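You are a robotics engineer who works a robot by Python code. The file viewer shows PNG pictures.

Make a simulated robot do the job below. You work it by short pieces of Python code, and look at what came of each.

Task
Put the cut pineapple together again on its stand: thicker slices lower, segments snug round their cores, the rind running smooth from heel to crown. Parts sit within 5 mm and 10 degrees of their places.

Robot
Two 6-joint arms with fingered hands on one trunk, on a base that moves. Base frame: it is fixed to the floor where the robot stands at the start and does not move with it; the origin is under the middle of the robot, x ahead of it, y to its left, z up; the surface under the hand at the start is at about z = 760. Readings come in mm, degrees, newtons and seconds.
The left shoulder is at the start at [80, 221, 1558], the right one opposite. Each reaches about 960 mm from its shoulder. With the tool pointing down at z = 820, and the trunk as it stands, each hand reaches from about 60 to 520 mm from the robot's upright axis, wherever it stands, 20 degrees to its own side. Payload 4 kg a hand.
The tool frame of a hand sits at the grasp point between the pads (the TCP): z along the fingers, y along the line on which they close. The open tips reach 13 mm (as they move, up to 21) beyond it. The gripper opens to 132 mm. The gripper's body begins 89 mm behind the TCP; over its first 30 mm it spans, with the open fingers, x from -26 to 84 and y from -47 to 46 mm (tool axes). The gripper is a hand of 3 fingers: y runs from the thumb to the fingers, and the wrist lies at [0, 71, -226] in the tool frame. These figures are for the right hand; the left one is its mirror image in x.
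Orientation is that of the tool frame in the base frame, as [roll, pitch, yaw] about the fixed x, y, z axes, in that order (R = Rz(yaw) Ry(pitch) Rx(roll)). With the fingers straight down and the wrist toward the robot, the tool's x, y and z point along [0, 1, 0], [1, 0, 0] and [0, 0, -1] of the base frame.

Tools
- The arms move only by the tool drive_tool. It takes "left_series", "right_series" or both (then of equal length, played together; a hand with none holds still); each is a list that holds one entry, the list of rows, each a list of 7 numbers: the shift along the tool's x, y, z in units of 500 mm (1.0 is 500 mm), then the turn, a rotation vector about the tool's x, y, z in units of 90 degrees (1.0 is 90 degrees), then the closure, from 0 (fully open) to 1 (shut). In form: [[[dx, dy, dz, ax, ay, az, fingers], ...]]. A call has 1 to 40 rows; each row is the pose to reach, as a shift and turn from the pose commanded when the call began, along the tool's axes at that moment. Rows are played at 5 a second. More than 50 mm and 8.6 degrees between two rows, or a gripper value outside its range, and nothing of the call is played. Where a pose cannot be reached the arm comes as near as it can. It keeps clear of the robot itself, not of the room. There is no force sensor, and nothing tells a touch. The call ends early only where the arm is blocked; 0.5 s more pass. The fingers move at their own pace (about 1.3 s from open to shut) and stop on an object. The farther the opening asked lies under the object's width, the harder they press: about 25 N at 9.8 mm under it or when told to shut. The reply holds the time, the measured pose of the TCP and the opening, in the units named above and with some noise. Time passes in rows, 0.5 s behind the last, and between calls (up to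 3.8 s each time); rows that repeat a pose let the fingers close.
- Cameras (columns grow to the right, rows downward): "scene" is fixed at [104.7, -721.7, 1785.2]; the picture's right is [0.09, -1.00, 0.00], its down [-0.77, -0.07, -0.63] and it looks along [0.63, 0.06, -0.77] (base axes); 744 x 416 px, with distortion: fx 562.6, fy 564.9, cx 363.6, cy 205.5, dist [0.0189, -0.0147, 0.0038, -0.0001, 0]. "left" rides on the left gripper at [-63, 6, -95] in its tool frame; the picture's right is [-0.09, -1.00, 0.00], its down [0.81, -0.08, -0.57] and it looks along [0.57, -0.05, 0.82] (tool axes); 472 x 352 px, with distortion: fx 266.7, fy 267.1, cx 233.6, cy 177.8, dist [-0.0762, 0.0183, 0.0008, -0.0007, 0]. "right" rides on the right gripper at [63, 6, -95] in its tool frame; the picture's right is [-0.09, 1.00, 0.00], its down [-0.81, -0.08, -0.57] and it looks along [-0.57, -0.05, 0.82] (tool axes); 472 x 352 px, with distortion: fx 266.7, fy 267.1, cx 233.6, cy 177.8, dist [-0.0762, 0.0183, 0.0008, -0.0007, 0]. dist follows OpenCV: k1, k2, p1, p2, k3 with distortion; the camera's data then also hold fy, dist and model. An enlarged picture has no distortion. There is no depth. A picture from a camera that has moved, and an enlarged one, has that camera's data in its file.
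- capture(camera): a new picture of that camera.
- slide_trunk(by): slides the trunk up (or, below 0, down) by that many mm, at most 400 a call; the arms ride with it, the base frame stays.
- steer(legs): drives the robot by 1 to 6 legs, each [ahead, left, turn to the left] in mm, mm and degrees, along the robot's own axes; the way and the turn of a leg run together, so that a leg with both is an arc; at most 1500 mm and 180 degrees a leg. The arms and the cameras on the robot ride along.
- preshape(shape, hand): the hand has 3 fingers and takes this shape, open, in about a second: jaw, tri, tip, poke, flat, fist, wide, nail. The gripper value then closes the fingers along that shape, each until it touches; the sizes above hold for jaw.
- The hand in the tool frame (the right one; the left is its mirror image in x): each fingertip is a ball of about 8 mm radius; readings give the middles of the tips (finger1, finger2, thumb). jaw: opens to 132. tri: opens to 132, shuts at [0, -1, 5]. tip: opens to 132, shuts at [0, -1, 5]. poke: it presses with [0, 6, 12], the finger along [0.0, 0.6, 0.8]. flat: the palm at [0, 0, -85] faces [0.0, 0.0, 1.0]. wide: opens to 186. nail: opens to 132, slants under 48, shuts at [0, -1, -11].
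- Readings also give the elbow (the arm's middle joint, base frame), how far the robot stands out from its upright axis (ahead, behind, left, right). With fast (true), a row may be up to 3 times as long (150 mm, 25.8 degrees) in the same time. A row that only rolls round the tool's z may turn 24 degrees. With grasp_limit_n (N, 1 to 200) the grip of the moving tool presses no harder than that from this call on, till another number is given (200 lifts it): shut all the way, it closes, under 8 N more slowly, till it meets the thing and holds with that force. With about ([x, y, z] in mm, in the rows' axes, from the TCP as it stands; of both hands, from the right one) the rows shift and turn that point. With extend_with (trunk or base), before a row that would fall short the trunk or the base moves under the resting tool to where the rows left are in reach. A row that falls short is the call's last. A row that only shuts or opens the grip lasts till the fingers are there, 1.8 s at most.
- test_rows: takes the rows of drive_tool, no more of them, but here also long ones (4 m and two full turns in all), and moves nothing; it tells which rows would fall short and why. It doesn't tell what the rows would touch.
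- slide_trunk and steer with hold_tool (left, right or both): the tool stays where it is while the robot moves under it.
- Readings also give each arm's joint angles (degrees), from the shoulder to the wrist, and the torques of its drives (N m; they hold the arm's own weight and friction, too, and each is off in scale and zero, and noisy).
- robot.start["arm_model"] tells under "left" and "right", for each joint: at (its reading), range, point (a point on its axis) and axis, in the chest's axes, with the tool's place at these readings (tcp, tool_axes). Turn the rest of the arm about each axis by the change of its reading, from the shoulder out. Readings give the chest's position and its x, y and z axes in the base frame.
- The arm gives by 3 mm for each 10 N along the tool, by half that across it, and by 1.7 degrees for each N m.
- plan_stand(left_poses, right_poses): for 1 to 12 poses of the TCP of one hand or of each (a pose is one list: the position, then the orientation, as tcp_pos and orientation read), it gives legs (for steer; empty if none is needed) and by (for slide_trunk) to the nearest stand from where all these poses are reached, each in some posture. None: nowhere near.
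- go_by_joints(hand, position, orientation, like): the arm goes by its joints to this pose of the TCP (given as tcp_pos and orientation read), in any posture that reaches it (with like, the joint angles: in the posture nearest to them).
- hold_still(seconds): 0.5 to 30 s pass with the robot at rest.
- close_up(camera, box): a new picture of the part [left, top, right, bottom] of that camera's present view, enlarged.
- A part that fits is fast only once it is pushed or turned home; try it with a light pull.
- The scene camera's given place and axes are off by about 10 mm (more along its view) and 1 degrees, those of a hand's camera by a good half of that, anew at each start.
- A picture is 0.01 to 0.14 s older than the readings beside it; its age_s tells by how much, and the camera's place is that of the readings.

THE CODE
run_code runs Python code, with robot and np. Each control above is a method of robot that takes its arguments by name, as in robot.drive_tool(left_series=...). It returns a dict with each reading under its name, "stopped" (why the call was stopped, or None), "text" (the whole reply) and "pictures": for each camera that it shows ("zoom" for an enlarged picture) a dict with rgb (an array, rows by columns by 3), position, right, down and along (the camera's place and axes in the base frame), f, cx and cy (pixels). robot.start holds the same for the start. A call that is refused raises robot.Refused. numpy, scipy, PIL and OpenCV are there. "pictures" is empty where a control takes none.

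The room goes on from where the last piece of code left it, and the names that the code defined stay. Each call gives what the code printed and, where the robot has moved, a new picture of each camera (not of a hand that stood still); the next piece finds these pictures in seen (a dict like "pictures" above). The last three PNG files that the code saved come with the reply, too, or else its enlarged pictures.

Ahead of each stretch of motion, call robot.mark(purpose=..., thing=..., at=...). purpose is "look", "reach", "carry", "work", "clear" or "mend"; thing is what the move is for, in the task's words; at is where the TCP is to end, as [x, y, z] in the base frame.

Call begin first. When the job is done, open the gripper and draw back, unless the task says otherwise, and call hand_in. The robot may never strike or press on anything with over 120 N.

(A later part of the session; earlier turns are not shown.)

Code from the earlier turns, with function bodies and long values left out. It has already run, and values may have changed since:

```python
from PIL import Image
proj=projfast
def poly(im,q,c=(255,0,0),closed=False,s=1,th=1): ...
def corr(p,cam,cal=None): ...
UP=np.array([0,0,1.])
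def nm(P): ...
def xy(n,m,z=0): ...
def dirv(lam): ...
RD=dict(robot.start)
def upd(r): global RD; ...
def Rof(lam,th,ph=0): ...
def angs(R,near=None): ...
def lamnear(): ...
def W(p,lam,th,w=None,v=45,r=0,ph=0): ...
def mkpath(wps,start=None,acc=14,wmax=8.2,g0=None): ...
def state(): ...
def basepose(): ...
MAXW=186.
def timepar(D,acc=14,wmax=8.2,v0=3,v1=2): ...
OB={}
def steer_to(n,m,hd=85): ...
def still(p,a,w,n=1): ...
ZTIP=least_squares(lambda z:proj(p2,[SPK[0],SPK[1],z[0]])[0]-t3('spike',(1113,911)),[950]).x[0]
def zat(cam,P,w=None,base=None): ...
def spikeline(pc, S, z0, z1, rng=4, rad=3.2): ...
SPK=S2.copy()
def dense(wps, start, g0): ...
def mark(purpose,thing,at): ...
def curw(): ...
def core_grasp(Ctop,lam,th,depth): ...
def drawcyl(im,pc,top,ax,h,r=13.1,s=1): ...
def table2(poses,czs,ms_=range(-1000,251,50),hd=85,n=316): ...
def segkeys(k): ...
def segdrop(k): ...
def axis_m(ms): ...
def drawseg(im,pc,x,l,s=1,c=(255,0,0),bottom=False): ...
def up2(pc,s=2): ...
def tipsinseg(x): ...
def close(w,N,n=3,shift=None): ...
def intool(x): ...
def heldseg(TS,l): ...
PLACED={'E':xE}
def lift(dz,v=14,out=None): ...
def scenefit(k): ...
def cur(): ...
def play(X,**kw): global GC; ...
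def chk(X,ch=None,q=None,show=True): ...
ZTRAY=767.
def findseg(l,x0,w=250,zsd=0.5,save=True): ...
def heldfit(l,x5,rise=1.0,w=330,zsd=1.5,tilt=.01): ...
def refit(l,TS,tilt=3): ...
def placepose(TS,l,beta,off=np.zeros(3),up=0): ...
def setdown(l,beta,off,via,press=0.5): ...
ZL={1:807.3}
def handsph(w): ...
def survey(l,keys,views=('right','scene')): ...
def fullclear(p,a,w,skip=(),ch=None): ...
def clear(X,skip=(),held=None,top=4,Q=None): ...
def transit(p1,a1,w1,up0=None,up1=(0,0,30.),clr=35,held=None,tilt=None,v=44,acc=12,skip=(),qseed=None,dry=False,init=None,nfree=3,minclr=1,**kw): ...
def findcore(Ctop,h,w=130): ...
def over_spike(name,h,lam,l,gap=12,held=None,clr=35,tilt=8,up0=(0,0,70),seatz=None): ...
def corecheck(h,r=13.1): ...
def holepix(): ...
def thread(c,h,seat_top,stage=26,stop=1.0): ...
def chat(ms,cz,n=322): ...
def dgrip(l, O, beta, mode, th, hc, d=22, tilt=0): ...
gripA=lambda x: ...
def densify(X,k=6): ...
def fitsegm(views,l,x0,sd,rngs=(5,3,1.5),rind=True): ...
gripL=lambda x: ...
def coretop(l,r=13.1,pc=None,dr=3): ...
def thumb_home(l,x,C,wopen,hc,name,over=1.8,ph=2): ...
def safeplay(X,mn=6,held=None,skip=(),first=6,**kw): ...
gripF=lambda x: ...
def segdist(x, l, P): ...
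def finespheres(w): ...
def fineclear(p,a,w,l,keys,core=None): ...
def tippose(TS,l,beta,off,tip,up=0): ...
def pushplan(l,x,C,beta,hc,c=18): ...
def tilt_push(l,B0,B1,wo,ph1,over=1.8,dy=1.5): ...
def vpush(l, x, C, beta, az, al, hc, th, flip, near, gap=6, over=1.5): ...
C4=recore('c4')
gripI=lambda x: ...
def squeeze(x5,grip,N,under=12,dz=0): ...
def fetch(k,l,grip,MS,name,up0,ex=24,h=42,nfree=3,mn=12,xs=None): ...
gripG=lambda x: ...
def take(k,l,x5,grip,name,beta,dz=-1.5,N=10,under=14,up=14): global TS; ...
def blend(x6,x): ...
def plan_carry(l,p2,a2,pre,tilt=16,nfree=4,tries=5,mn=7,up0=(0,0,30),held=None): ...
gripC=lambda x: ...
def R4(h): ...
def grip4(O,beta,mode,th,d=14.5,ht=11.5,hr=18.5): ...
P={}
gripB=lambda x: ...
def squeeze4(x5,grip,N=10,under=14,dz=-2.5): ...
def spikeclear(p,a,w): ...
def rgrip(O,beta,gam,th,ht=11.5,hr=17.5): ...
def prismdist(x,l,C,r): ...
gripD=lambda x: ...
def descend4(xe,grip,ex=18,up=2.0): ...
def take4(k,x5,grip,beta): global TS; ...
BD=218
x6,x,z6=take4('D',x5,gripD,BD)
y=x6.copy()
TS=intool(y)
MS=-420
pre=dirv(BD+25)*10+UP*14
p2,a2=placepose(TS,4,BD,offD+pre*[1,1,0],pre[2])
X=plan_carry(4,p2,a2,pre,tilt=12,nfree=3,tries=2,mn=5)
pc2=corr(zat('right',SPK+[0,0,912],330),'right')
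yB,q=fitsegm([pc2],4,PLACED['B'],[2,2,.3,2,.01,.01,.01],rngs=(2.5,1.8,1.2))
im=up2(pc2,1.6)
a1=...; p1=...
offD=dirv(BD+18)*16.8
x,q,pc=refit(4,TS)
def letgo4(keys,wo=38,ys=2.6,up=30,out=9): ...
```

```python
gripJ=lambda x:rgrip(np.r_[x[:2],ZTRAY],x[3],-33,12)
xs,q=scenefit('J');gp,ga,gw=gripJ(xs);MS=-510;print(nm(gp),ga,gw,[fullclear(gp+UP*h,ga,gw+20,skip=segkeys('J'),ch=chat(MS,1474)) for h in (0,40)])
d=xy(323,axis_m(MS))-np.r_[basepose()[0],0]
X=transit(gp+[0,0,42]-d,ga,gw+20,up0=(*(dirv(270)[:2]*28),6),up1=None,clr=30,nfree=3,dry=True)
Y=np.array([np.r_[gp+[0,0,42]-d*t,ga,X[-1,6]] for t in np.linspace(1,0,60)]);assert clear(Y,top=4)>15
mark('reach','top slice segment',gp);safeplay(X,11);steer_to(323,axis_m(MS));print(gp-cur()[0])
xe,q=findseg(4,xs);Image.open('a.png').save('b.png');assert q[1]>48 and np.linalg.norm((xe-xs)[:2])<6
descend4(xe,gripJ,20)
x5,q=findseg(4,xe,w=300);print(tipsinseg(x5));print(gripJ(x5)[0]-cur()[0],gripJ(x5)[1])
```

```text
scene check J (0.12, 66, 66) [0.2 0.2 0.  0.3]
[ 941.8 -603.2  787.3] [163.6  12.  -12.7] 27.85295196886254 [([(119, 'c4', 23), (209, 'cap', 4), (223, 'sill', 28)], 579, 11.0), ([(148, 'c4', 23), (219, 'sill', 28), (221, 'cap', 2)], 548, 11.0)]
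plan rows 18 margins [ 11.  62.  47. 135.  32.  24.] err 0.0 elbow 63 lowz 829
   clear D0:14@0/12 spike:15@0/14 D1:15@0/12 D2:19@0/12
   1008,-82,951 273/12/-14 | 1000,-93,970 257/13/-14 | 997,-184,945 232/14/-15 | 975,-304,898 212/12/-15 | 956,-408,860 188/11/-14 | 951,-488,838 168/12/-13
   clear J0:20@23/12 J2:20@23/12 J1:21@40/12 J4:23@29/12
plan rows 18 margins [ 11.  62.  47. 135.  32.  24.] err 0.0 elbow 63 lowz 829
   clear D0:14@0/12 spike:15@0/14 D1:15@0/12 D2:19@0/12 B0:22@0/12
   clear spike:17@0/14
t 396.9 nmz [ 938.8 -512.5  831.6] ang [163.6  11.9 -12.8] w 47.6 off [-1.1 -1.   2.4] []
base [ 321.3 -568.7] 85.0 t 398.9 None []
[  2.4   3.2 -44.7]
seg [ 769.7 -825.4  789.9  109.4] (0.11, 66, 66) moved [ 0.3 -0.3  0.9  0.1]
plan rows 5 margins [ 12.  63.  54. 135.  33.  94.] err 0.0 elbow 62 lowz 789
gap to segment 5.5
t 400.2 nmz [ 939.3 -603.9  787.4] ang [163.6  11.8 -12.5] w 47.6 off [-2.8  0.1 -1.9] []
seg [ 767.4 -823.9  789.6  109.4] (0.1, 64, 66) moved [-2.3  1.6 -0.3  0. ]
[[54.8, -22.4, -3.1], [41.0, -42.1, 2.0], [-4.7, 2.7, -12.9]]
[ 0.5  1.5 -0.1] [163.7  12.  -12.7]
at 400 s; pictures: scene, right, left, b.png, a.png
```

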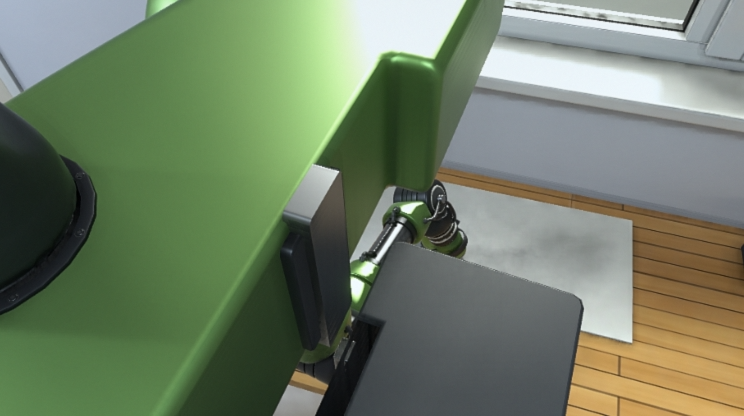

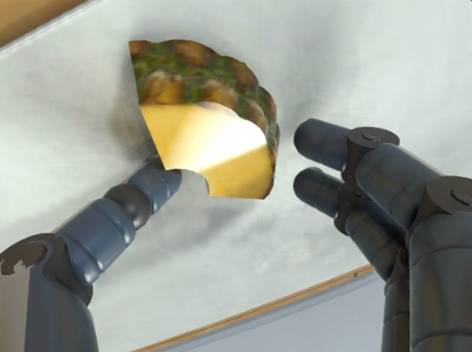

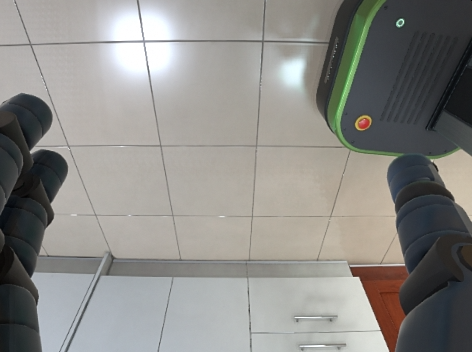

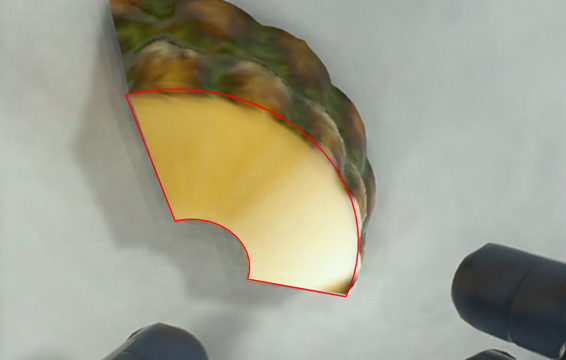

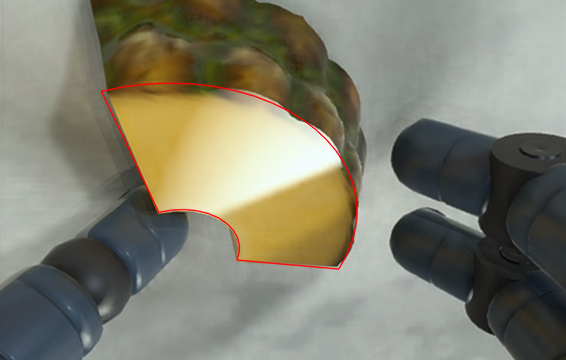

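```python
for i in range(4):
    r=robot.capture(camera='right');print(r.get('right_tcp_pos'),r.get('right_orientation'),r['pictures']['right']['position'])
print(cur()[0],RD['right_tcp_pos'])
y,q=findseg(4,x5,w=300,zsd=3);print(y[2]-cur()[0][2])
```

```text
None None [ 700.8 -773.2  866.2]
None None [ 700.8 -773.2  866.2]
None None [ 700.8 -773.2  866.2]
None None [ 700.8 -773.2  866.2]
[ 778.3 -800.8  787.4] [778.0, -801.1, 787.7]
seg [ 767.5 -824.   789.4  109.4] (0.1, 65, 66) moved [ 0.1 -0.1 -0.2 -0. ]
2.001512817280627
at 400 s; pictures: a.png
```

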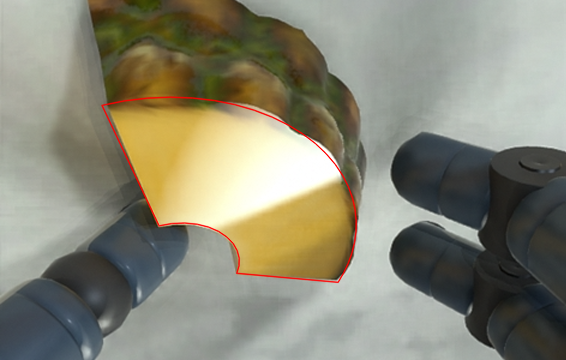

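```python
def take4(k,x5,grip,beta,dz=-2.2):
    global TS
    squeeze4(x5,grip,dz=dz)
    x6,q=heldfit(4,x5,rise=0,w=300,zsd=0.8);TS=intool(x6);w6=RD['right_gripper_width'];segdrop(k);Image.open('a.png').save('b.png');z6=cur()[0][2]
    assert abs(x6[3]-x5[3])<8 and np.linalg.norm((x6-x5)[:2])<3.5,'moved in closing'
    mark('carry','top slice segment',placepose(TS,4,beta)[0]);play(lift(10,v=8))
    x,q,pc=refit(4,TS);print(RD['right_fingertips'],w6,RD['right_gripper_width'],tipsinseg(x));return x6,x,z6
BJ=98;LOFF=54
x6,x,z6=take4('J',x5,gripJ,BJ,dz=-0.6)
y=x6.copy();y[2]+=cur()[0][2]-z6;y[4:6]=x[4:6]*.5;y[3]=x[3];y[:2]=x[:2];TS=intool(y)
for o,de in ((16.3,22),(15.5,27),(15,30),(17,17)):
    off=dirv(BJ+de)*o;p1,a1=placepose(TS,4,BJ,off);f=fineclear(p1,a1,25.5,4,'BD');print(o,de,a1,spikeclear(p1,a1,25.5),f['B'],f['D'],np.linalg.norm(off+dirv(BJ)*28).round(1))
for cz in (1500,1520): print(cz,[(ms,[fullclear(p1+UP*h,a1,26,ch=chat(ms,cz))[1:] for h in (0,30)]) for ms in (-370,-340,-310,-280,-250)])
```

```text
shift [ 0.5  1.5 -0. ] gw 27.9
t 402.3 nmz [ 940.4 -602.4  787.1] ang [163.6  11.8 -12.6] w 27.6 off [ 0.9 -0.2  0.3] []
[[11.3, 19.9, 4.0], [-12.2, 19.2, 4.8], [0.8, -20.7, 2.8]]
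held [ 767.8 -822.7  789.5  108.1    0.     0.    -0.2] (0.07, 61, 66) moved along x 0.2 y 1.1 up -0.1 yaw -1.3 tips [[45.1, -16.2, -4.2], [31.5, -35.0, -0.3], [5.5, -3.4, -9.6]]
t 403.2 nmz [ 940.7 -602.4  797.3] ang [163.5  11.9 -12.6] w 26.8 off [ 0.4 -0.1  0.2] []
in hand change (tool) [ 0.2  0.3 -1. ] yaw,pitch,roll [-0.7  2.2  1.5] now tilt [2.2 1.4] sq -0.4 (0.06, 66, 66)
[[11.3, 19.9, 4.0], [-12.2, 19.2, 4.8], [0.8, -20.7, 2.8]] 27.6 26.8 [[45.1, -16.1, -3.0], [31.6, -35.0, 0.8], [5.6, -3.9, -10.3]]
16.3 22 [153.9  11.9 -14. ] 1.9 24.2 0.9 43.5
15.5 27 [153.9  11.9 -14. ] 1.9 24.2 -0.1 42.4
15 30 [153.9  11.9 -14. ] 1.7 24.0 -0.7 41.7
17 17 [153.9  11.9 -14. ] 1.7 24.0 2.0 44.5
1500 [(-370, [(702, 15.0), (687, 9.0)]), (-340, [(685, 12.0), (670, 7.0)]), (-310, [(670, 10.0), (655, 5.0)]), (-280, [(656, 9.0), (640, 4.0)]), (-250, [(642, 9.0), (626, 4.0)])]
1520 [(-370, [(712,), (697, 13.0)]), (-340, [(696, 16.0), (680, 10.0)]), (-310, [(681, 14.0), (665, 8.0)]), (-280, [(667, 13.0), (650, 7.0)]), (-250, [(654, 12.0), (637, 7.0)])]
at 403 s; pictures: scene, right, b.png, a.png
```

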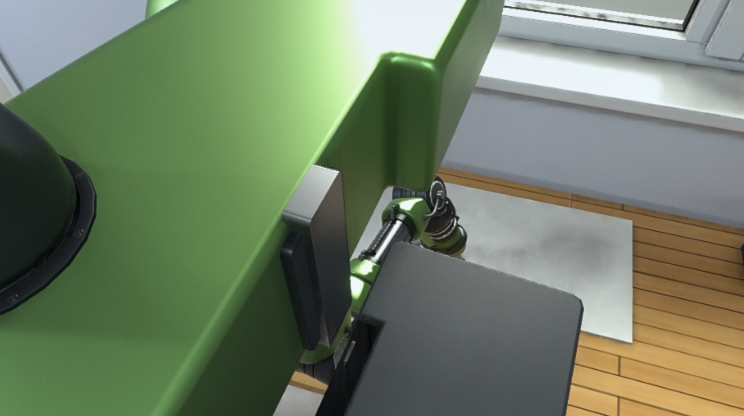

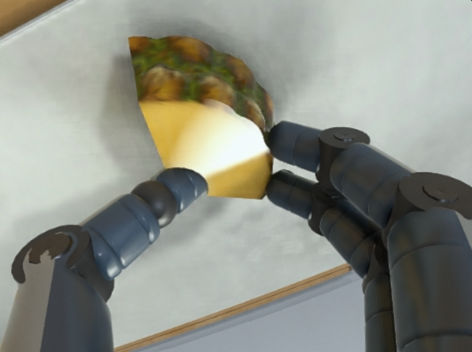

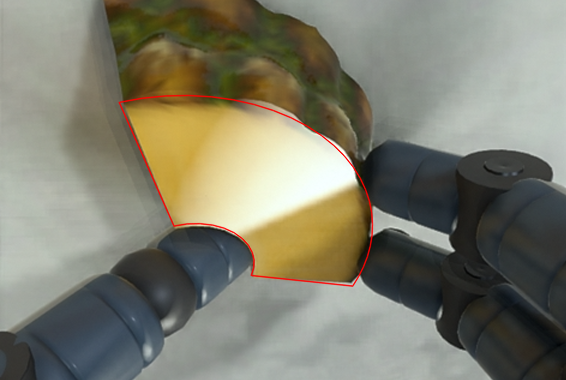

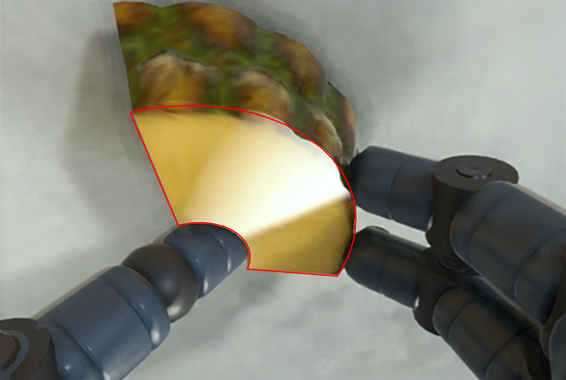

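```python
offJ=dirv(BJ+22)*17;p1,a1=placepose(TS,4,BJ,offJ);mark('carry','top slice segment',p1)
upd(robot.slide_trunk(by=36));MS=-320;steer_to(323,axis_m(MS));x,q,pc=refit(4,TS);state();assert RD['right_gripper_width']>25 and q[1]>50
pre=dirv(BJ+35)*10+UP*14;p2,a2=placepose(TS,4,BJ,offJ+pre*[1,1,0],pre[2]);X=plan_carry(4,p2,a2,pre,tilt=12,nfree=4,tries=3,mn=5)
print([spikeclear(s[:3],s[3:6],26.5) for s in X[-8:]])
```

```text
base [ 323.5 -381. ] 85.1 t 406.9 None []
in hand change (tool) [-0.2  0.1 -0.7] yaw,pitch,roll [-0.3  2.3 -0.4] now tilt [3.4 0.3] sq -0.1 (0.05, 66, 66)
t 406.9 tcp [ 823.9 -618.4  834. ] nm [ 942.4 -416. ] ang [164.1  11.9 -12.7] w 26.2 q [ 96.  -3.  88. -29. -77. -77.] chest [ 326.4 -379.4 1510.4] stopped None
plan rows 18 margins [ 13.  63.  53. 134.   4.  95.] err 0.0 elbow 62 lowz 841
   clear spike:12@17/14 stack2:14@17/33 D2:18@17/15 D0:19@17/15
   945,-413,841 164/12/-13 | 974,-347,875 165/12/-13 | 1005,-244,923 166/12/-13 | 1046,-152,983 167/13/-14 | 1057,-41,1012 167/15/-16 | 1037,7,949 156/13/-14
   clear spike:12@102/14 stack2:14@102/33 D2:18@102/15 D0:19@102/15
plan rows 18 margins [ 12.  63.  53. 134.   4.  95.] err 0.0 elbow 62 lowz 841
   clear spike:12@17/14 stack2:14@17/33 D2:18@17/15 D0:19@17/15
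   945,-413,841 164/12/-13 | 973,-348,874 165/12/-13 | 1003,-245,919 166/12/-13 | 1045,-154,979 167/13/-14 | 1057,-45,1009 166/15/-16 | 1037,6,949 156/13/-14
   clear spike:12@102/14 stack2:14@102/33 D2:18@102/15 D0:19@102/15
[44.4, 37.8, 32.3, 28.5, 25.2, 20.7, 15.3, 12.0]
at 407 s; pictures: scene, right, left, a.png
```

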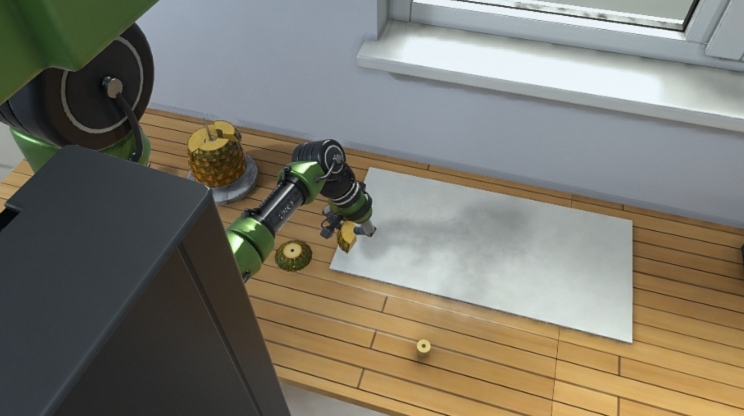

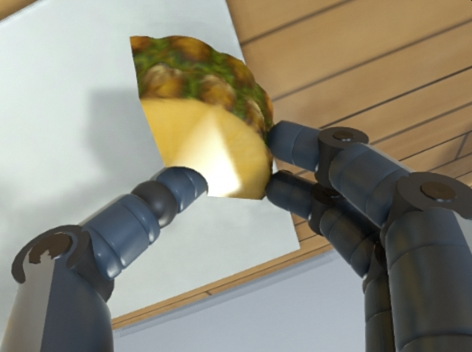

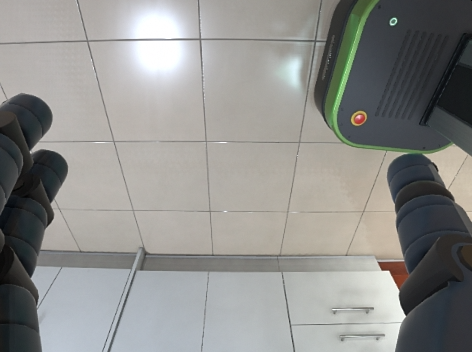

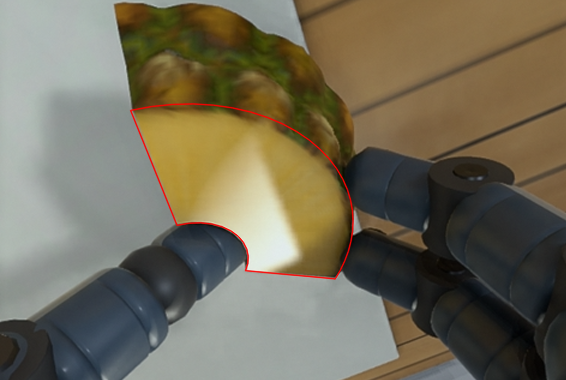

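```python
safeplay(X,8,held=heldseg(TS,4))
x,q,pc=refit(4,TS);pc2=corr(zat('right',SPK+[0,0,912],330),'right');print('spike',np.array(spikeline(pc2,SPK,935,950)[:2]))
ps=corr(zat('scene',SPK+[0,0,915]),'scene')
for k in 'BD':
    y,q=fitsegm([ps],4,np.r_[PLACED[k][:2],917.6,PLACED[k][3:]],[2,2,.01,2,.01,.01,.01],rngs=(2.5,1.8,1.2));print(k,(y-PLACED[k])[:4],q)
im=up2(pc2,1.4);drawseg(im,pc2,x,4,1.4);im2=up2(ps,1.3);drawseg(im2,ps,x,4,1.3)
for k in 'BD': drawseg(im,pc2,PLACED[k],4,1.4,(0,0,255));drawseg(im2,ps,PLACED[k],4,1.3,(0,0,255))
poly(im,proj(pc2,[SPK+[0,0,895],SPK+[0,0,ZTIP]]),(0,0,255),s=1.4);Image.fromarray(np.hstack([im[:490],im2[:490,150:850]])).save('a.png')
```

```text
plan rows 18 margins [ 13.  63.  53. 134.   4.  95.] err 0.0 elbow 62 lowz 841
   clear spike:12@102/14 stack2:14@102/33 D2:18@102/15 D0:19@102/15 D4:21@102/15
   clear spike:12@16/14
t 411.1 nmz [1040.8   -3.9  930.4] ang [153.9  11.8 -14.1] w 26.2 off [-0.1  1.4  0.7] []
in hand change (tool) [ 0.1  0.1 -0.7] yaw,pitch,roll [-0.8  2.6 -0.9] now tilt [ 2.5 -0.9] sq 0.1 (0.05, 66, 66)
spike [0.3 5.9]
B [-0.5  0.1 -0.8  0.1] (0.11, 65, 66)
D [-1.7  0.4 -1.   2.7] (0.12, 66, 66)
at 411 s; pictures: scene, right, a.png
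```

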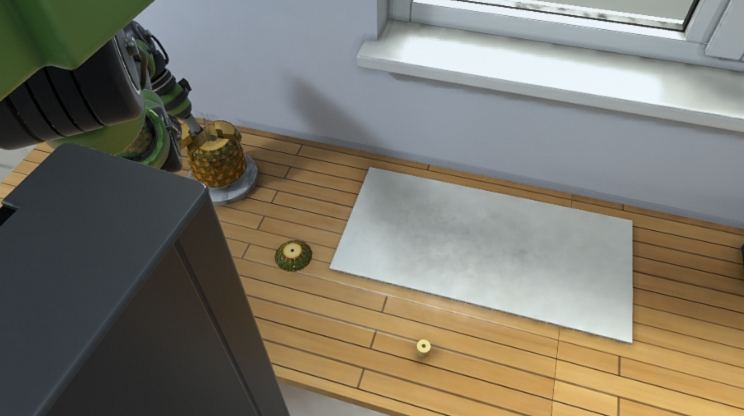

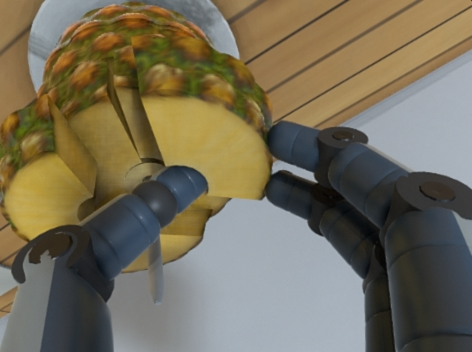

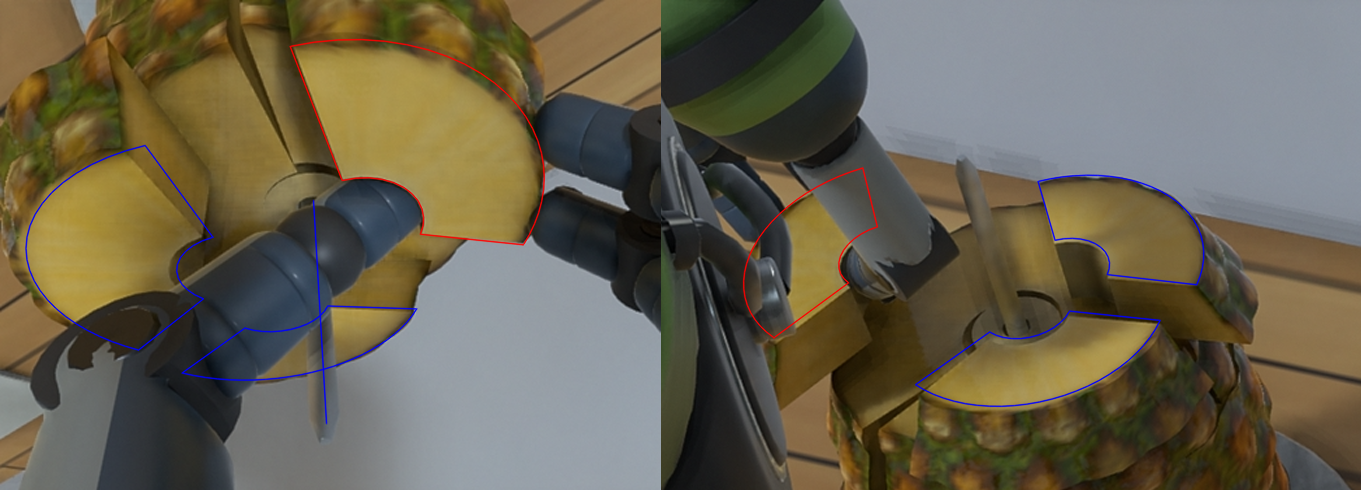

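```python
for k in 'BD':
    y,q=fitsegm([ps],4,np.r_[PLACED[k][:2],917.6,PLACED[k][3:]],[2,2,.01,2,.01,.01,.01],rngs=(2.5,1.8,1.2));y,q=fitsegm([ps,pc2],4,y,[1.5,1.5,.5,1.5,.01,.01,.01],rngs=(2,1.5,1.2));e=y[:3]-SPK;print(k,e@dirv(y[3]),e@dirv(y[3]+90),y[2:4],q);PLACED[k]=y
p1,a1=placepose(TS,4,BJ,offJ);print(spikeclear(p1,a1,26),fineclear(p1,a1,26,4,'BD'));assert fineclear(p1,a1,26,4,'BD')['D']>1.2
setdown(4,BJ,offJ,dirv(BJ)*2.5+UP*4,press=-0.2)
x,q,pc=refit(4,TS);print(x[:3]-SPK,x[3],RD['right_gripper_width']);PLACED['J']=x.copy();PLACED['J'][4:]=0;PLACED['J'][2]=ZL[5]
letgo4('DJ',wo=38,ys=2.8)
pcs=survey(4,['J','D','B'])
```

```text
B 10.943154636700433 -15.723140386314197 [919.2 -23.5] (0.14, 106, 122)
D 19.995748096468976 2.794482297579836 [ 918.5 -139.8] (0.11, 109, 125)
2.5 {'B': 23.7, 'D': 2.8, 'core': -7.5, 'floor': 2.3, 'spike': 1.2}
plan rows 4 margins [ 59.  91.  50. 142.  10. 146.] err 0.0 elbow 220 lowz 916
t 412.3 nmz [1048.6  -12.5  916.2] ang [153.9  11.8 -14.1] w 26.3 off [ 0.6 -0.1  0.2] []
in hand change (tool) [-0.7  0.3 -0.5] yaw,pitch,roll [-0.3  1.7  0.9] now tilt [1.5 0.9] sq -0.0 (0.05, 66, 66)
[ -3.8  15.9 918.6] 97.80903946556714 26.3
2.2 [4.3, -2.4] | 2.0 [4.6, 1.7] | 2.3 [8.0, 1.8] | 2.8 [12.6, 1.8] | 5.1 [17.2, 3.4] | 9.1 [23.4, 8.0] | 11.0 [26.6, 11.1] | plan rows 7 margins [ 58.  90.  49. 142.   6. 144.] err 0.1 elbow 218 lowz 917
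t 414.1 nmz [1042.2   -6.2  947. ] ang [153.9  11.8 -14.2] w 38.2 off [ 0.6 -0.3 -0.5] []
J out 15.4 side 3.6 top 918.8 beta 100.0 CoM off 15.8 (0.16, 112, 126)
D out 20.3 side 2.8 top 919.1 beta -139.9 CoM off 20.5 (0.15, 112, 132)
B out 10.6 side -16.0 top 919.9 beta -23.5 CoM off 19.2 (0.15, 107, 119)
at 414 s; pictures: scene, right, a.png
```

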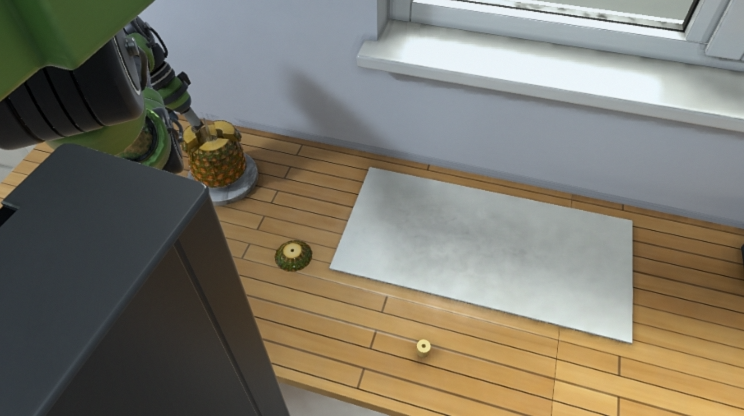

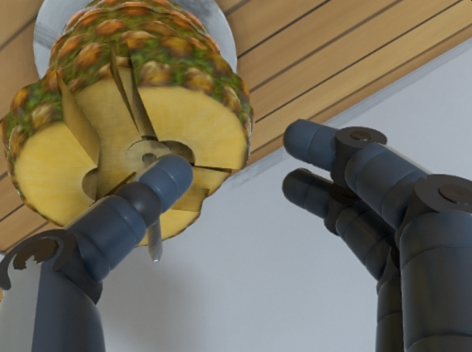

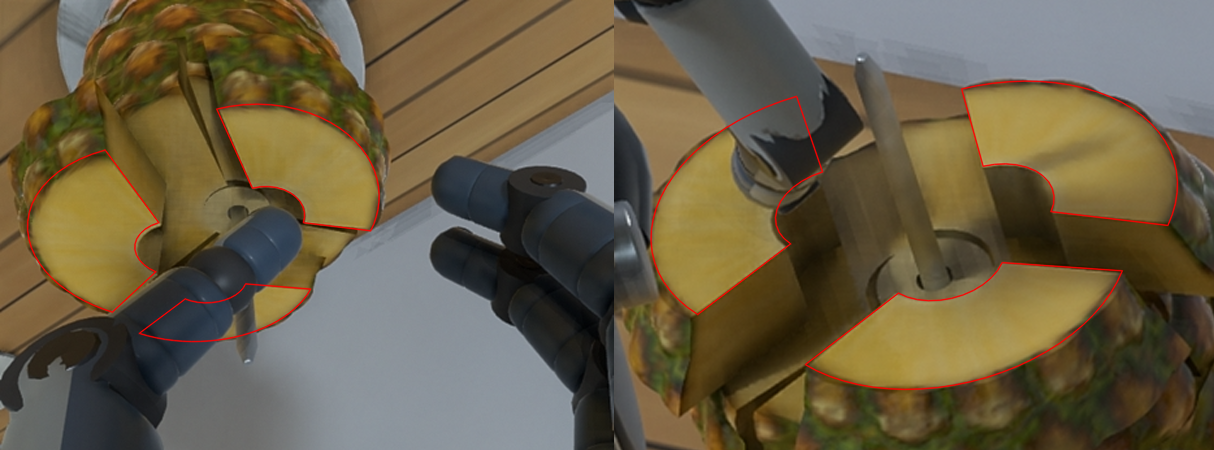

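```python
for k in 'JDB': PLACED[k][2]=918.0
h4=21.7
for depth in (4,6):
  for th in (0,6):
    o=[]
    for lam in range(180,300,10):
        R=Rof(lam,th);best=None
        for up in np.arange(0,14,.5):
            p=core_grasp(SPK+UP*(ZL[4]+h4+up),lam,th,depth)-R[:,1]*1.8;f=fineclear(p,[lam,th,0],18,4,'JDB');f2=fineclear(p,[lam,th,0],27,4,'JDB')
            if min(f[k] for k in 'JDB')>=2 and min(f2[k] for k in 'JDB')>=1.2: best=up;break
        o.append((lam,best))
    print(depth,th,[(a,float(b)) for a,b in o])
P={'c4':(core_grasp(C4,180,4,4),np.array([180,4,0])),'c4b':(core_grasp(C4,210,4,4),np.array([210,4,0])),'c4c':(core_grasp(C4,230,2,4),np.array([230,2,0]))}
table2(P,(1510,),range(-650,-449,25),n=323)
P={}
for lam in (200,215,230,250): P['s%d'%lam]=(SPK+UP*915,np.array([lam,2,0]));P['t%d'%lam]=(SPK+UP*965,np.array([lam,2,0]))
table2(P,(1510,1480),range(-550,-149,50),n=323)
```

```text
Traceback (most recent call last):
  File "code202", line 12, in <module>
    print(depth,th,[(a,float(b)) for a,b in o])
                       ~~~~~^^^
TypeError: float() argument must be a string or a real number, not 'NoneType'
at 414 s; pictures: none, as the robot has not moved
```

```python
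for depth in (4,6):
  for th in (0,6):
    o=[]
    for lam in range(180,300,10):
        R=Rof(lam,th);best=99
        for up in np.arange(0,16,.5):
            p=core_grasp(SPK+UP*(ZL[4]+h4+up),lam,th,depth)-R[:,1]*1.8;f=fineclear(p,[lam,th,0],18,4,'JDB');f2=fineclear(p,[lam,th,0],27,4,'JDB')
            if min(f[k] for k in 'JDB')>=2 and min(f2[k] for k in 'JDB')>=1.2: best=up;break
        o.append((lam,float(best)))
    print(depth,th,o)
P={'c4':(core_grasp(C4,180,4,4),np.array([180,4,0])),'c4b':(core_grasp(C4,210,4,4),np.array([210,4,0])),'c4c':(core_grasp(C4,230,2,4),np.array([230,2,0]))}
table2(P,(1510,),range(-650,-449,25),n=323)
P={}
for lam in (200,215,230,250): P['s%d'%lam]=(SPK+UP*915,np.array([lam,2,0]));P['t%d'%lam]=(SPK+UP*965,np.array([lam,2,0]))
table2(P,(1510,1480),range(-550,-149,50),n=323)
```

```text
4 0 [(180, 12.5), (190, 13.5), (200, 14.5), (210, 14.5), (220, 14.5), (230, 15.0), (240, 15.0), (250, 15.0), (260, 14.5), (270, 13.5), (280, 11.0), (290, 7.5)]
4 6 [(180, 14.0), (190, 15.0), (200, 14.5), (210, 13.0), (220, 14.5), (230, 15.0), (240, 15.0), (250, 15.0), (260, 14.5), (270, 13.5), (280, 11.0), (290, 8.5)]
6 0 [(180, 14.5), (190, 15.5), (200, 99.0), (210, 99.0), (220, 99.0), (230, 99.0), (240, 99.0), (250, 99.0), (260, 99.0), (270, 15.5), (280, 13.0), (290, 9.5)]
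6 6 [(180, 99.0), (190, 99.0), (200, 99.0), (210, 15.0), (220, 99.0), (230, 99.0), (240, 99.0), (250, 99.0), (260, 99.0), (270, 15.5), (280, 13.0), (290, 10.5)]
ms from range(-650, -449, 25) cz (1510,)
  c4       #######11
  c4b      e#####111
  c4c      e####1111
ms from range(-550, -149, 50) cz (1510, 1480)
  s200     ....##### | ...######
  t200     ...###### | ...######
  s215     ...###### | ...######
  t215     ...###### | ..#######
  s230     ...###### | ..#######
  t230     ..####### | ..#######
  s250     ..####### | ..#######
  t250     .######## | .########
at 414 s; pictures: none, as the robot has not moved
```

```python
for depth in (3.5,):
  for th in (0,5):
    o=[]
    for lam in list(range(280,325,5))+list(range(100,180,10)):
        R=Rof(lam,th);best=99
        for up in np.arange(0,16,.5):
            p=core_grasp(SPK+UP*(ZL[4]+h4+up),lam,th,depth)-R[:,1]*1.8;f=fineclear(p,[lam,th,0],18,4,'JDB');f2=fineclear(p,[lam,th,0],27,4,'JDB')
            if min(f[k] for k in 'JDB')>=2 and min(f2[k] for k in 'JDB')>=1.2: best=up;break
        o.append((lam,float(best)))
    print(depth,th,o)
for cz in (1510,1480):
  for lam in (290,295,300): print(cz,lam,[(ms,[fullclear(SPK+UP*z,[lam,2,0],18,ch=chat(ms,cz))[1:] for z in (920,995)]) for ms in (-530,-490,-450)])
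```

```text
3.5 0 [(280, 10.5), (285, 7.0), (290, 7.0), (295, 7.0), (300, 9.5), (305, 10.5), (310, 10.0), (315, 11.5), (320, 12.0), (100, 14.5), (110, 14.5), (120, 14.0), (130, 14.0), (140, 14.0), (150, 13.5), (160, 12.5), (170, 12.0)]
3.5 5 [(280, 10.5), (285, 8.5), (290, 8.0), (295, 8.5), (300, 10.5), (305, 11.5), (310, 11.0), (315, 10.5), (320, 11.0), (100, 13.5), (110, 13.5), (120, 13.5), (130, 15.0), (140, 15.0), (150, 14.5), (160, 13.5), (170, 13.0)]
1510 290 [(-530, [(720,), (686, 25.0)]), (-490, [(696, 26.0), (660, 20.0)]), (-450, [(674, 20.0), (636, 16.0)])]
1510 295 [(-530, [(719,), (684, 18.0)]), (-490, [(695, 18.0), (659, 13.0)]), (-450, [(673, 12.0), (635, 9.0)])]
1510 300 [(-530, [(718,), (683, 11.0)]), (-490, [(694, 10.0), (658, 7.0)]), (-450, [(672, 5.0), (635, 3.0)])]
1480 290 [(-530, [(706, 29.0), (673, 23.0)]), (-490, [(681, 23.0), (647, 18.0)]), (-450, [(658, 18.0), (623, 14.0)])]
1480 295 [(-530, [(704, 22.0), (672, 16.0)]), (-490, [(680, 16.0), (646, 12.0)]), (-450, [(657, 11.0), (622, 8.0)])]
1480 300 [(-530, [(703, 14.0), (671, 10.0)]), (-490, [(679, 8.0), (645, 6.0)]), (-450, [(656, 4.0), (621, 2.0)])]
at 414 s; pictures: none, as the robot has not moved
```

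```python
ga=np.array([190,0,0.]);gp=core_grasp(C4,190,0,3.5);MS=-512
print([fullclear(gp+[0,0,h],ga,48,skip=('c4',),ch=chat(MS,1510))[1:] for h in (0,40,70)])
d=xy(323,axis_m(MS))-np.r_[basepose()[0],0]
X=transit(gp+[0,0,42]-d,ga,46,up0=(*(dirv(160)[:2]*28),8),up1=None,clr=32,nfree=3,dry=True)
Y=np.array([np.r_[gp+[0,0,42]-d*t,ga,X[-1,6]] for t in np.linspace(1,0,60)]);assert clear(Y,top=4)>15
mark('reach','fourth core',gp);safeplay(X,11);steer_to(323,axis_m(MS));print(gp-cur()[0])
Cc,pc=findcore(C4,h4);state()
```

```text
[(535, 8.0), (497, 8.0), (470, 8.0)]
plan rows 17 margins [  8.  39.  39. 124.   4.  71.] err 0.0 elbow 29 lowz 826
   clear spike:14@0/14 J0:15@0/12 J1:15@0/12 J2:20@0/12
   1037,-5,952 155/12/-15 | 1014,-22,972 163/15/-16 | 956,-82,961 172/16/-15 | 906,-144,931 176/14/-12 | 861,-210,898 179/11/-9 | 823,-280,867 181/8/-7 | 795,-358,848 185/4/-4 | 765,-421,836 189/1/-1 | 745,-436,826 190/0/0
   clear c4:31@55/12 table:49@0/0 cap:121@0/6 D0:337@0/28
plan rows 17 margins [  8.  39.  39. 124.   4.  71.] err 0.0 elbow 29 lowz 826
   clear spike:14@0/14 J0:15@0/12 J1:15@0/12 J2:20@0/12 J3:22@0/12
   clear spike:16@0/12
t 418.8 nmz [ 743.4 -435.7  826.9] ang [190.1  -0.    0.2] w 45.8 off [-1.5  0.4  1.1] []
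base [ 322.  -573.3] 84.9 t 421.2 None []
[  4.1   1.1 -43.5]
core [ 584.4 -779.3  782.3] moved [0.3 0.3 0. ] [48.7 53.7]
t 421.2 tcp [ 580.  -780.7  827.3] nm [ 741.7 -629.3] ang [189.9  -0.1   0.3] w 45.8 q [ 100.  -28.  106.  -40.  -65. -102.] chest [ 323.5 -569.5 1509.7] stopped None
at 421 s; pictures: scene, right, left, a.png
```

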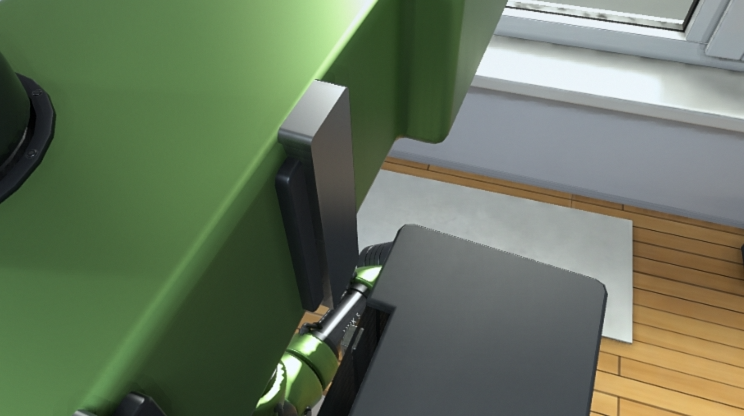

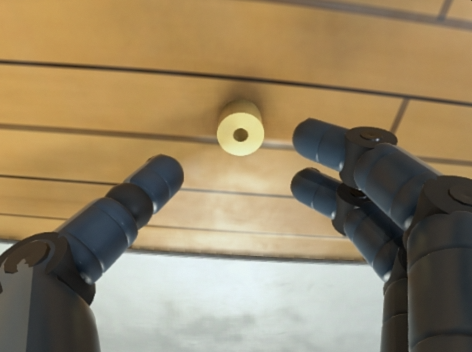

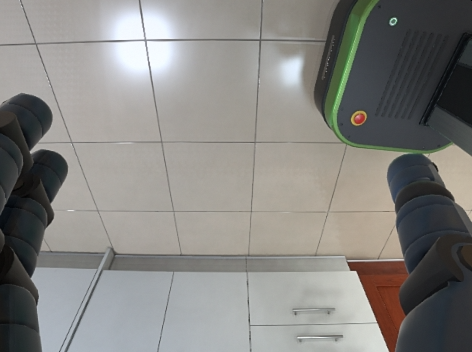

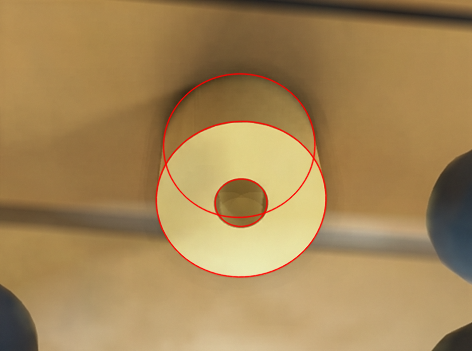

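```python
ga=np.array([190,0,-2.]);gp=Cc-UP*4.5-Rof(*ga)[:,2]*4.6-Rof(*ga)[:,1]*1.8
X=mkpath([W(gp+[0,0,24],190,0,ph=-2,v=14,r=8),W(gp,190,0,ph=-2,v=9)]);Q,M,E=chk(X);clear(X,skip=('c4',));assert E.max()<1;play(X)
Cc2,pc=findcore(Cc,h4,w=160);p,R=cur();sh=(Cc2-UP*4.5-R[:,2]*4.6-R[:,1]*1.8-p);print(sh);assert np.linalg.norm(sh)<3.5
close(15,6,n=3,shift=sh)
Cc3,pc=findcore(Cc2,h4,w=160);p,R=cur();CT=R.T@(Cc3-p);AX=R.T@UP;ag=np.array(angs(R,lamnear()));print(CT,AX,ag)
```

```text
plan rows 5 margins [  6.  39.  43. 124.  50.  71.] err 0.1 elbow 86 lowz 782
   clear table:5@4/12 cap:253@4/10 sill:386@1/28 wall:442@2/28
t 422.7 nmz [ 745.9 -629.3  782.1] ang [189.9  -0.   -2.1] w 45.8 off [-0.1 -0.4 -0.2] []
core [ 583.8 -779.4  782.3] moved [-0.6 -0.1  0. ] [49.7 59.5]
[-0.5  0.3  0.2]
t 424.3 nmz [ 745.7 -629.3  782.2] ang [189.9   0.   -2.1] w 20.5 off [ 0.2 -0.3 -0.1] []
[[11.1, 18.5, 5.1], [-12.1, 17.3, 5.0], [-0.7, -18.2, 4.5]]
core [ 584.1 -779.4  782.3] moved [0.3 0.1 0. ] [49.6 58.8]
[-0.   2.4 -0. ] [-0.  0. -1.] [189.9   0.   -2.1]
at 424 s; pictures: scene, right, a.png
```

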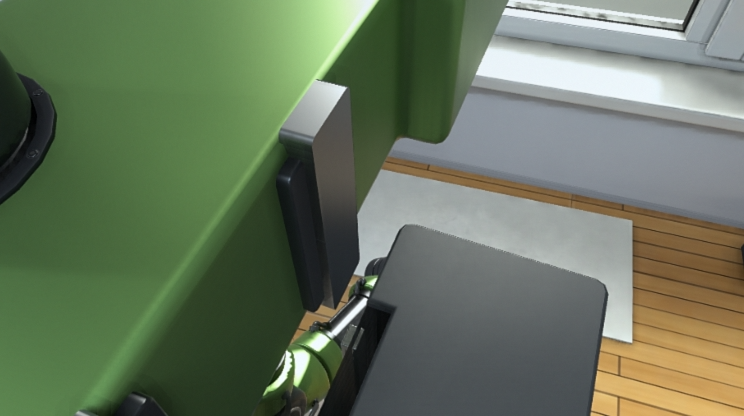

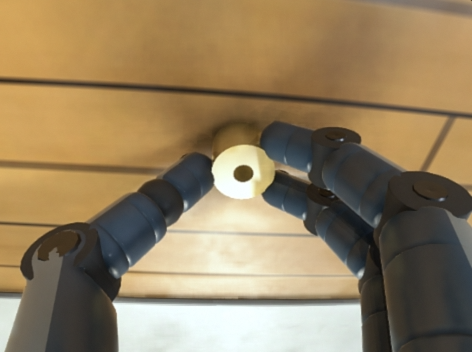

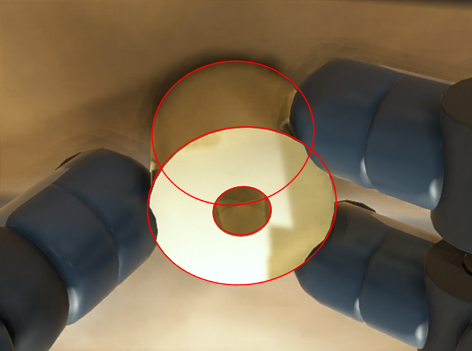

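```python
OB.pop('c4');mark('carry','fourth core',SPK+UP*925);play(lift(35,v=14));hp=holepix()[0];print(hp,CT,RD['right_gripper_width']);assert np.linalg.norm(hp-CT)<2
MS=-405;steer_to(323,axis_m(MS))
print([fullclear(SPK+UP*z,[286,0,-2],18)[1:] for z in (920,997)])
over_spike('fourth core',h4,286,4,gap=13,up0=(0,0,40))
print(holepix()[0],CT,RD['right_gripper_width'])
p,R=cur();top=p+R@CT;pc=corr(zat('right',top-[0,0,40],220),'right');o=spikeline(pc,SPK,ZTIP-45,ZTIP-25);print('spike',np.array(o[:2]),'bottom lateral',(top-R@AX*h4-SPK)@o[2],o[2],(top-R@AX*h4-SPK)[:2]);dc=coretop(3)
im=up2(pc,1.5);drawcyl(im,pc,top,R@AX,h4,13.1,s=1.5);poly(im,proj(pc,[SPK+[0,0,895],SPK+[0,0,ZTIP]]),(0,0,255),s=1.5);Image.fromarray(im).save('a.png')
```

```text
t 425.6 nmz [ 745.1 -629.   816.9] ang [189.9   0.1  -2.1] w 20.5 off [-0.5  0.5 -0.3] []
[-0.   2.4 -0. ] [-0.   2.4 -0. ] 20.5
base [ 322.  -467.3] 85.0 t 427.7 None []
[(663, 20.0), (624, 16.0)]
plan rows 20 margins [  7.  40.  39. 126.  39.  16.] err 0.0 elbow 41 lowz 823
   clear spike:6@19/29 table:34@0/29 D1:36@15/29 D0:37@15/29
   748,-521,823 191/-0/-2 | 790,-472,848 204/0/-2 | 854,-386,874 223/-0/-3 | 912,-300,911 239/-0/-3 | 966,-213,948 256/0/-2 | 1014,-119,979 274/0/-2 | 1046,-54,998 285/0/-2
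t 432.7 nmz [1047.5  -47.2  995.7] ang [285.9  -0.2  -1.9] w 19.3 off [0.2 3.2 1.3] []
[-0.   2.4 -0. ] [-0.   2.4 -0. ] 19.3
spike [1.1 6. ] bottom lateral 0.53968913798782 [1.  0.1 0. ] [0.3 3.1]
core top - SPK [1.1 0.3] inliers 94 120
at 433 s; pictures: scene, right, left, b.png, a.png
```

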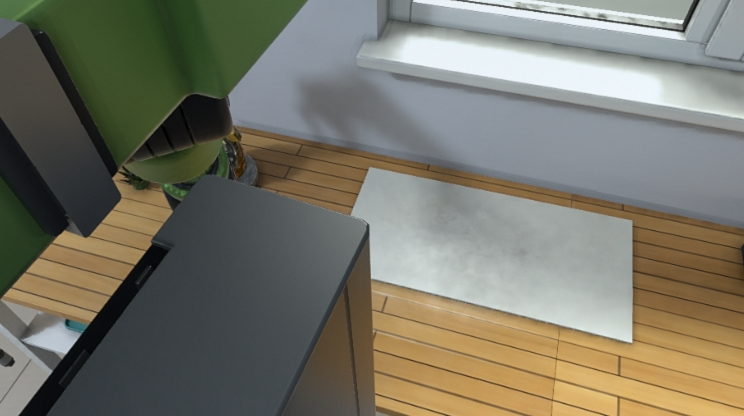

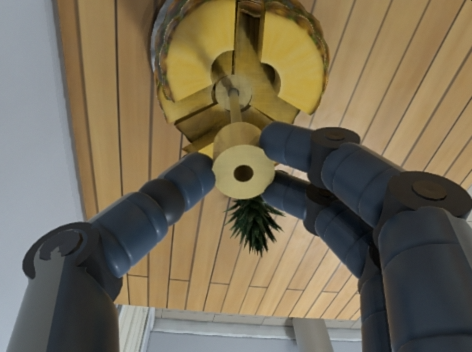

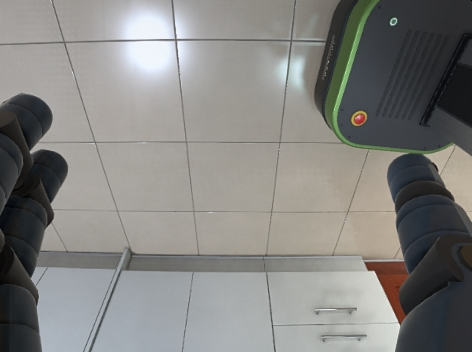

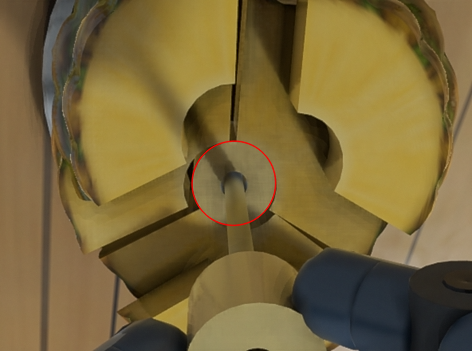

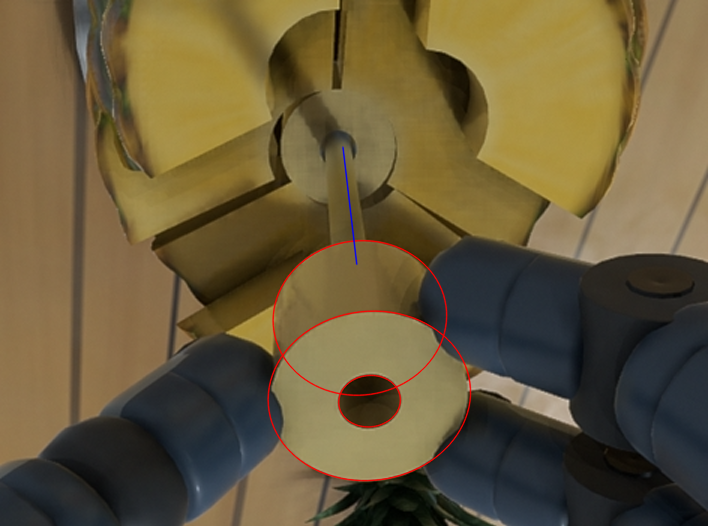

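```python
p,R=cur();a=np.array(angs(R,lamnear()));c=np.array([0.7,-2.8,0])
for up in np.arange(5,16,.5):
    q=p+c;q[2]=ZL[4]+h4+up-(R@CT)[2];f=fineclear(q,a,19,4,'JDB');f2=fineclear(q,a,27,4,'JDB')
    if min(f[k] for k in 'JDB')>=2.5 and min(f2[k] for k in 'JDB')>=1.8 and min(f['D'],f2['D'])>=2.8: break
print(up,f,f2)
ok=thread(c,h4,ZL[4]+h4+up,stage=27,stop=0);print(ok)
p,R=cur();top=p+R@CT;print(top-SPK,holepix()[0]);pcs=survey(4,['J','D','B'],views=('right',))
```

```text
10.5 {'J': 4.5, 'D': 5.9, 'B': 3.1, 'core': -0.1, 'floor': 18.3, 'spike': 6.3} {'J': 5.8, 'D': 4.2, 'B': 1.8, 'core': 2.5, 'floor': 18.2, 'spike': 9.5}
t 434.4 nmz [1048.6  -51.   969. ] ang [285.9  -0.1  -1.9] w 19.3 off [-0.5 -1.1  0.3] []
shift in hand [-0.1 -0.1 -0. ] [[11.5, 16.3, 5.3], [-12.1, 17.3, 5.0], [0.2, -17.1, 5.0]]
plan rows 6 margins [ 60.  94.  59. 147.  55.  17.] err 0.0 elbow 205 lowz 928
   clear B1:1@0/12 D0:1@0/0 spike:5@0/6 B0:5@0/12
t 435.9 nmz [1048.8  -51.4  927.5] ang [285.9  -0.1  -1.9] w 19.3 off [ 0.1 -0.5 -0.1] []
True
[  0.5  -1.3 927.6] [0.4 0.7 0.2]
J out 16.4 side 1.8 top 918.6 beta 101.6 CoM off 16.5 (0.16, 62, 66)
D out 18.6 side 3.6 top 918.2 beta -140.5 CoM off 19.0 (0.22, 46, 60)
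B out 11.3 side -14.9 top 918.7 beta -23.1 CoM off 18.7 (0.17, 64, 66)
at 436 s; pictures: scene, right, b.png, a.png
```

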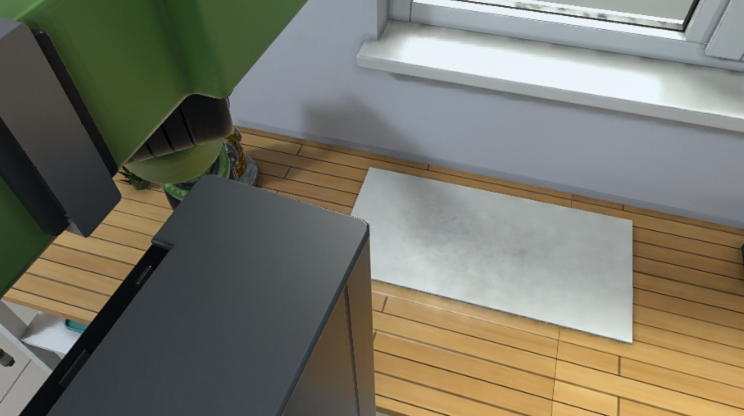

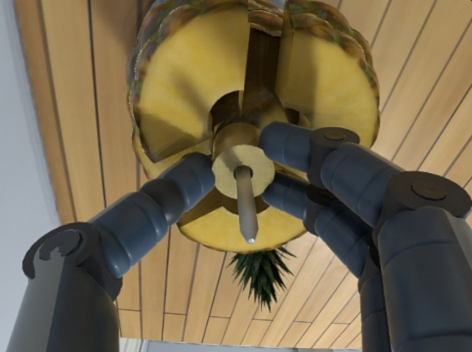

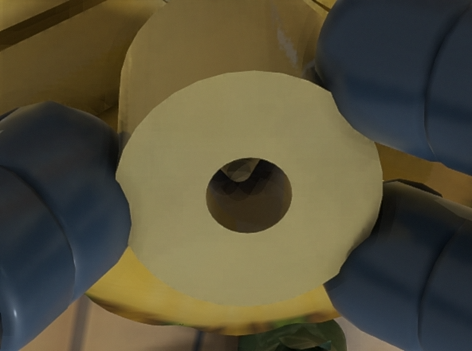

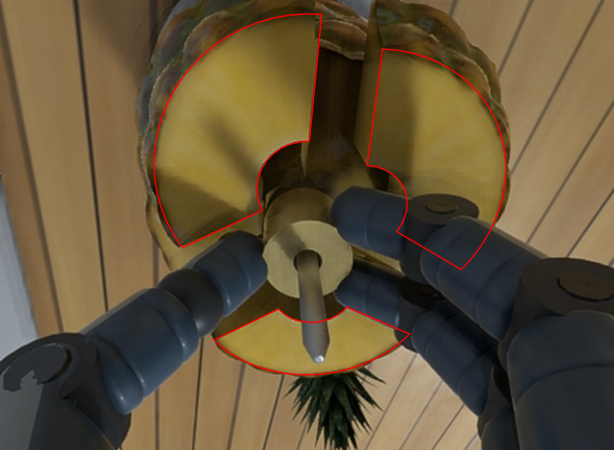

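```python
p,R=cur();a=np.array(angs(R,lamnear()));mark('clear','fourth core',p+UP*14)
play(np.vstack([still(p,a,23),still(p+UP*1,a,28),timepar(dense([W(p+UP*14,*a[:2],ph=a[2],v=8)],np.r_[p+UP,a],1-28/MAXW),acc=8)]))
pcs=survey(4,['J','D','B'],views=('right',));dc=coretop(4)
```

```text
t 437.8 nmz [1049.4  -50.9  941.4] ang [285.9  -0.1  -1.9] w 27.8 off [ 0.7  0.3 -0.2] []
J out 16.4 side 1.1 top 918.3 beta 101.5 CoM off 16.4 (0.17, 56, 64)
D out 18.2 side 3.9 top 918.1 beta -140.1 CoM off 18.6 (0.19, 54, 62)
B out 12.0 side -14.6 top 918.6 beta -23.3 CoM off 18.9 (0.15, 65, 66)
core top - SPK [ 1.2 -0.7] inliers 108 120
at 438 s; pictures: scene, right, a.png, b.png
```

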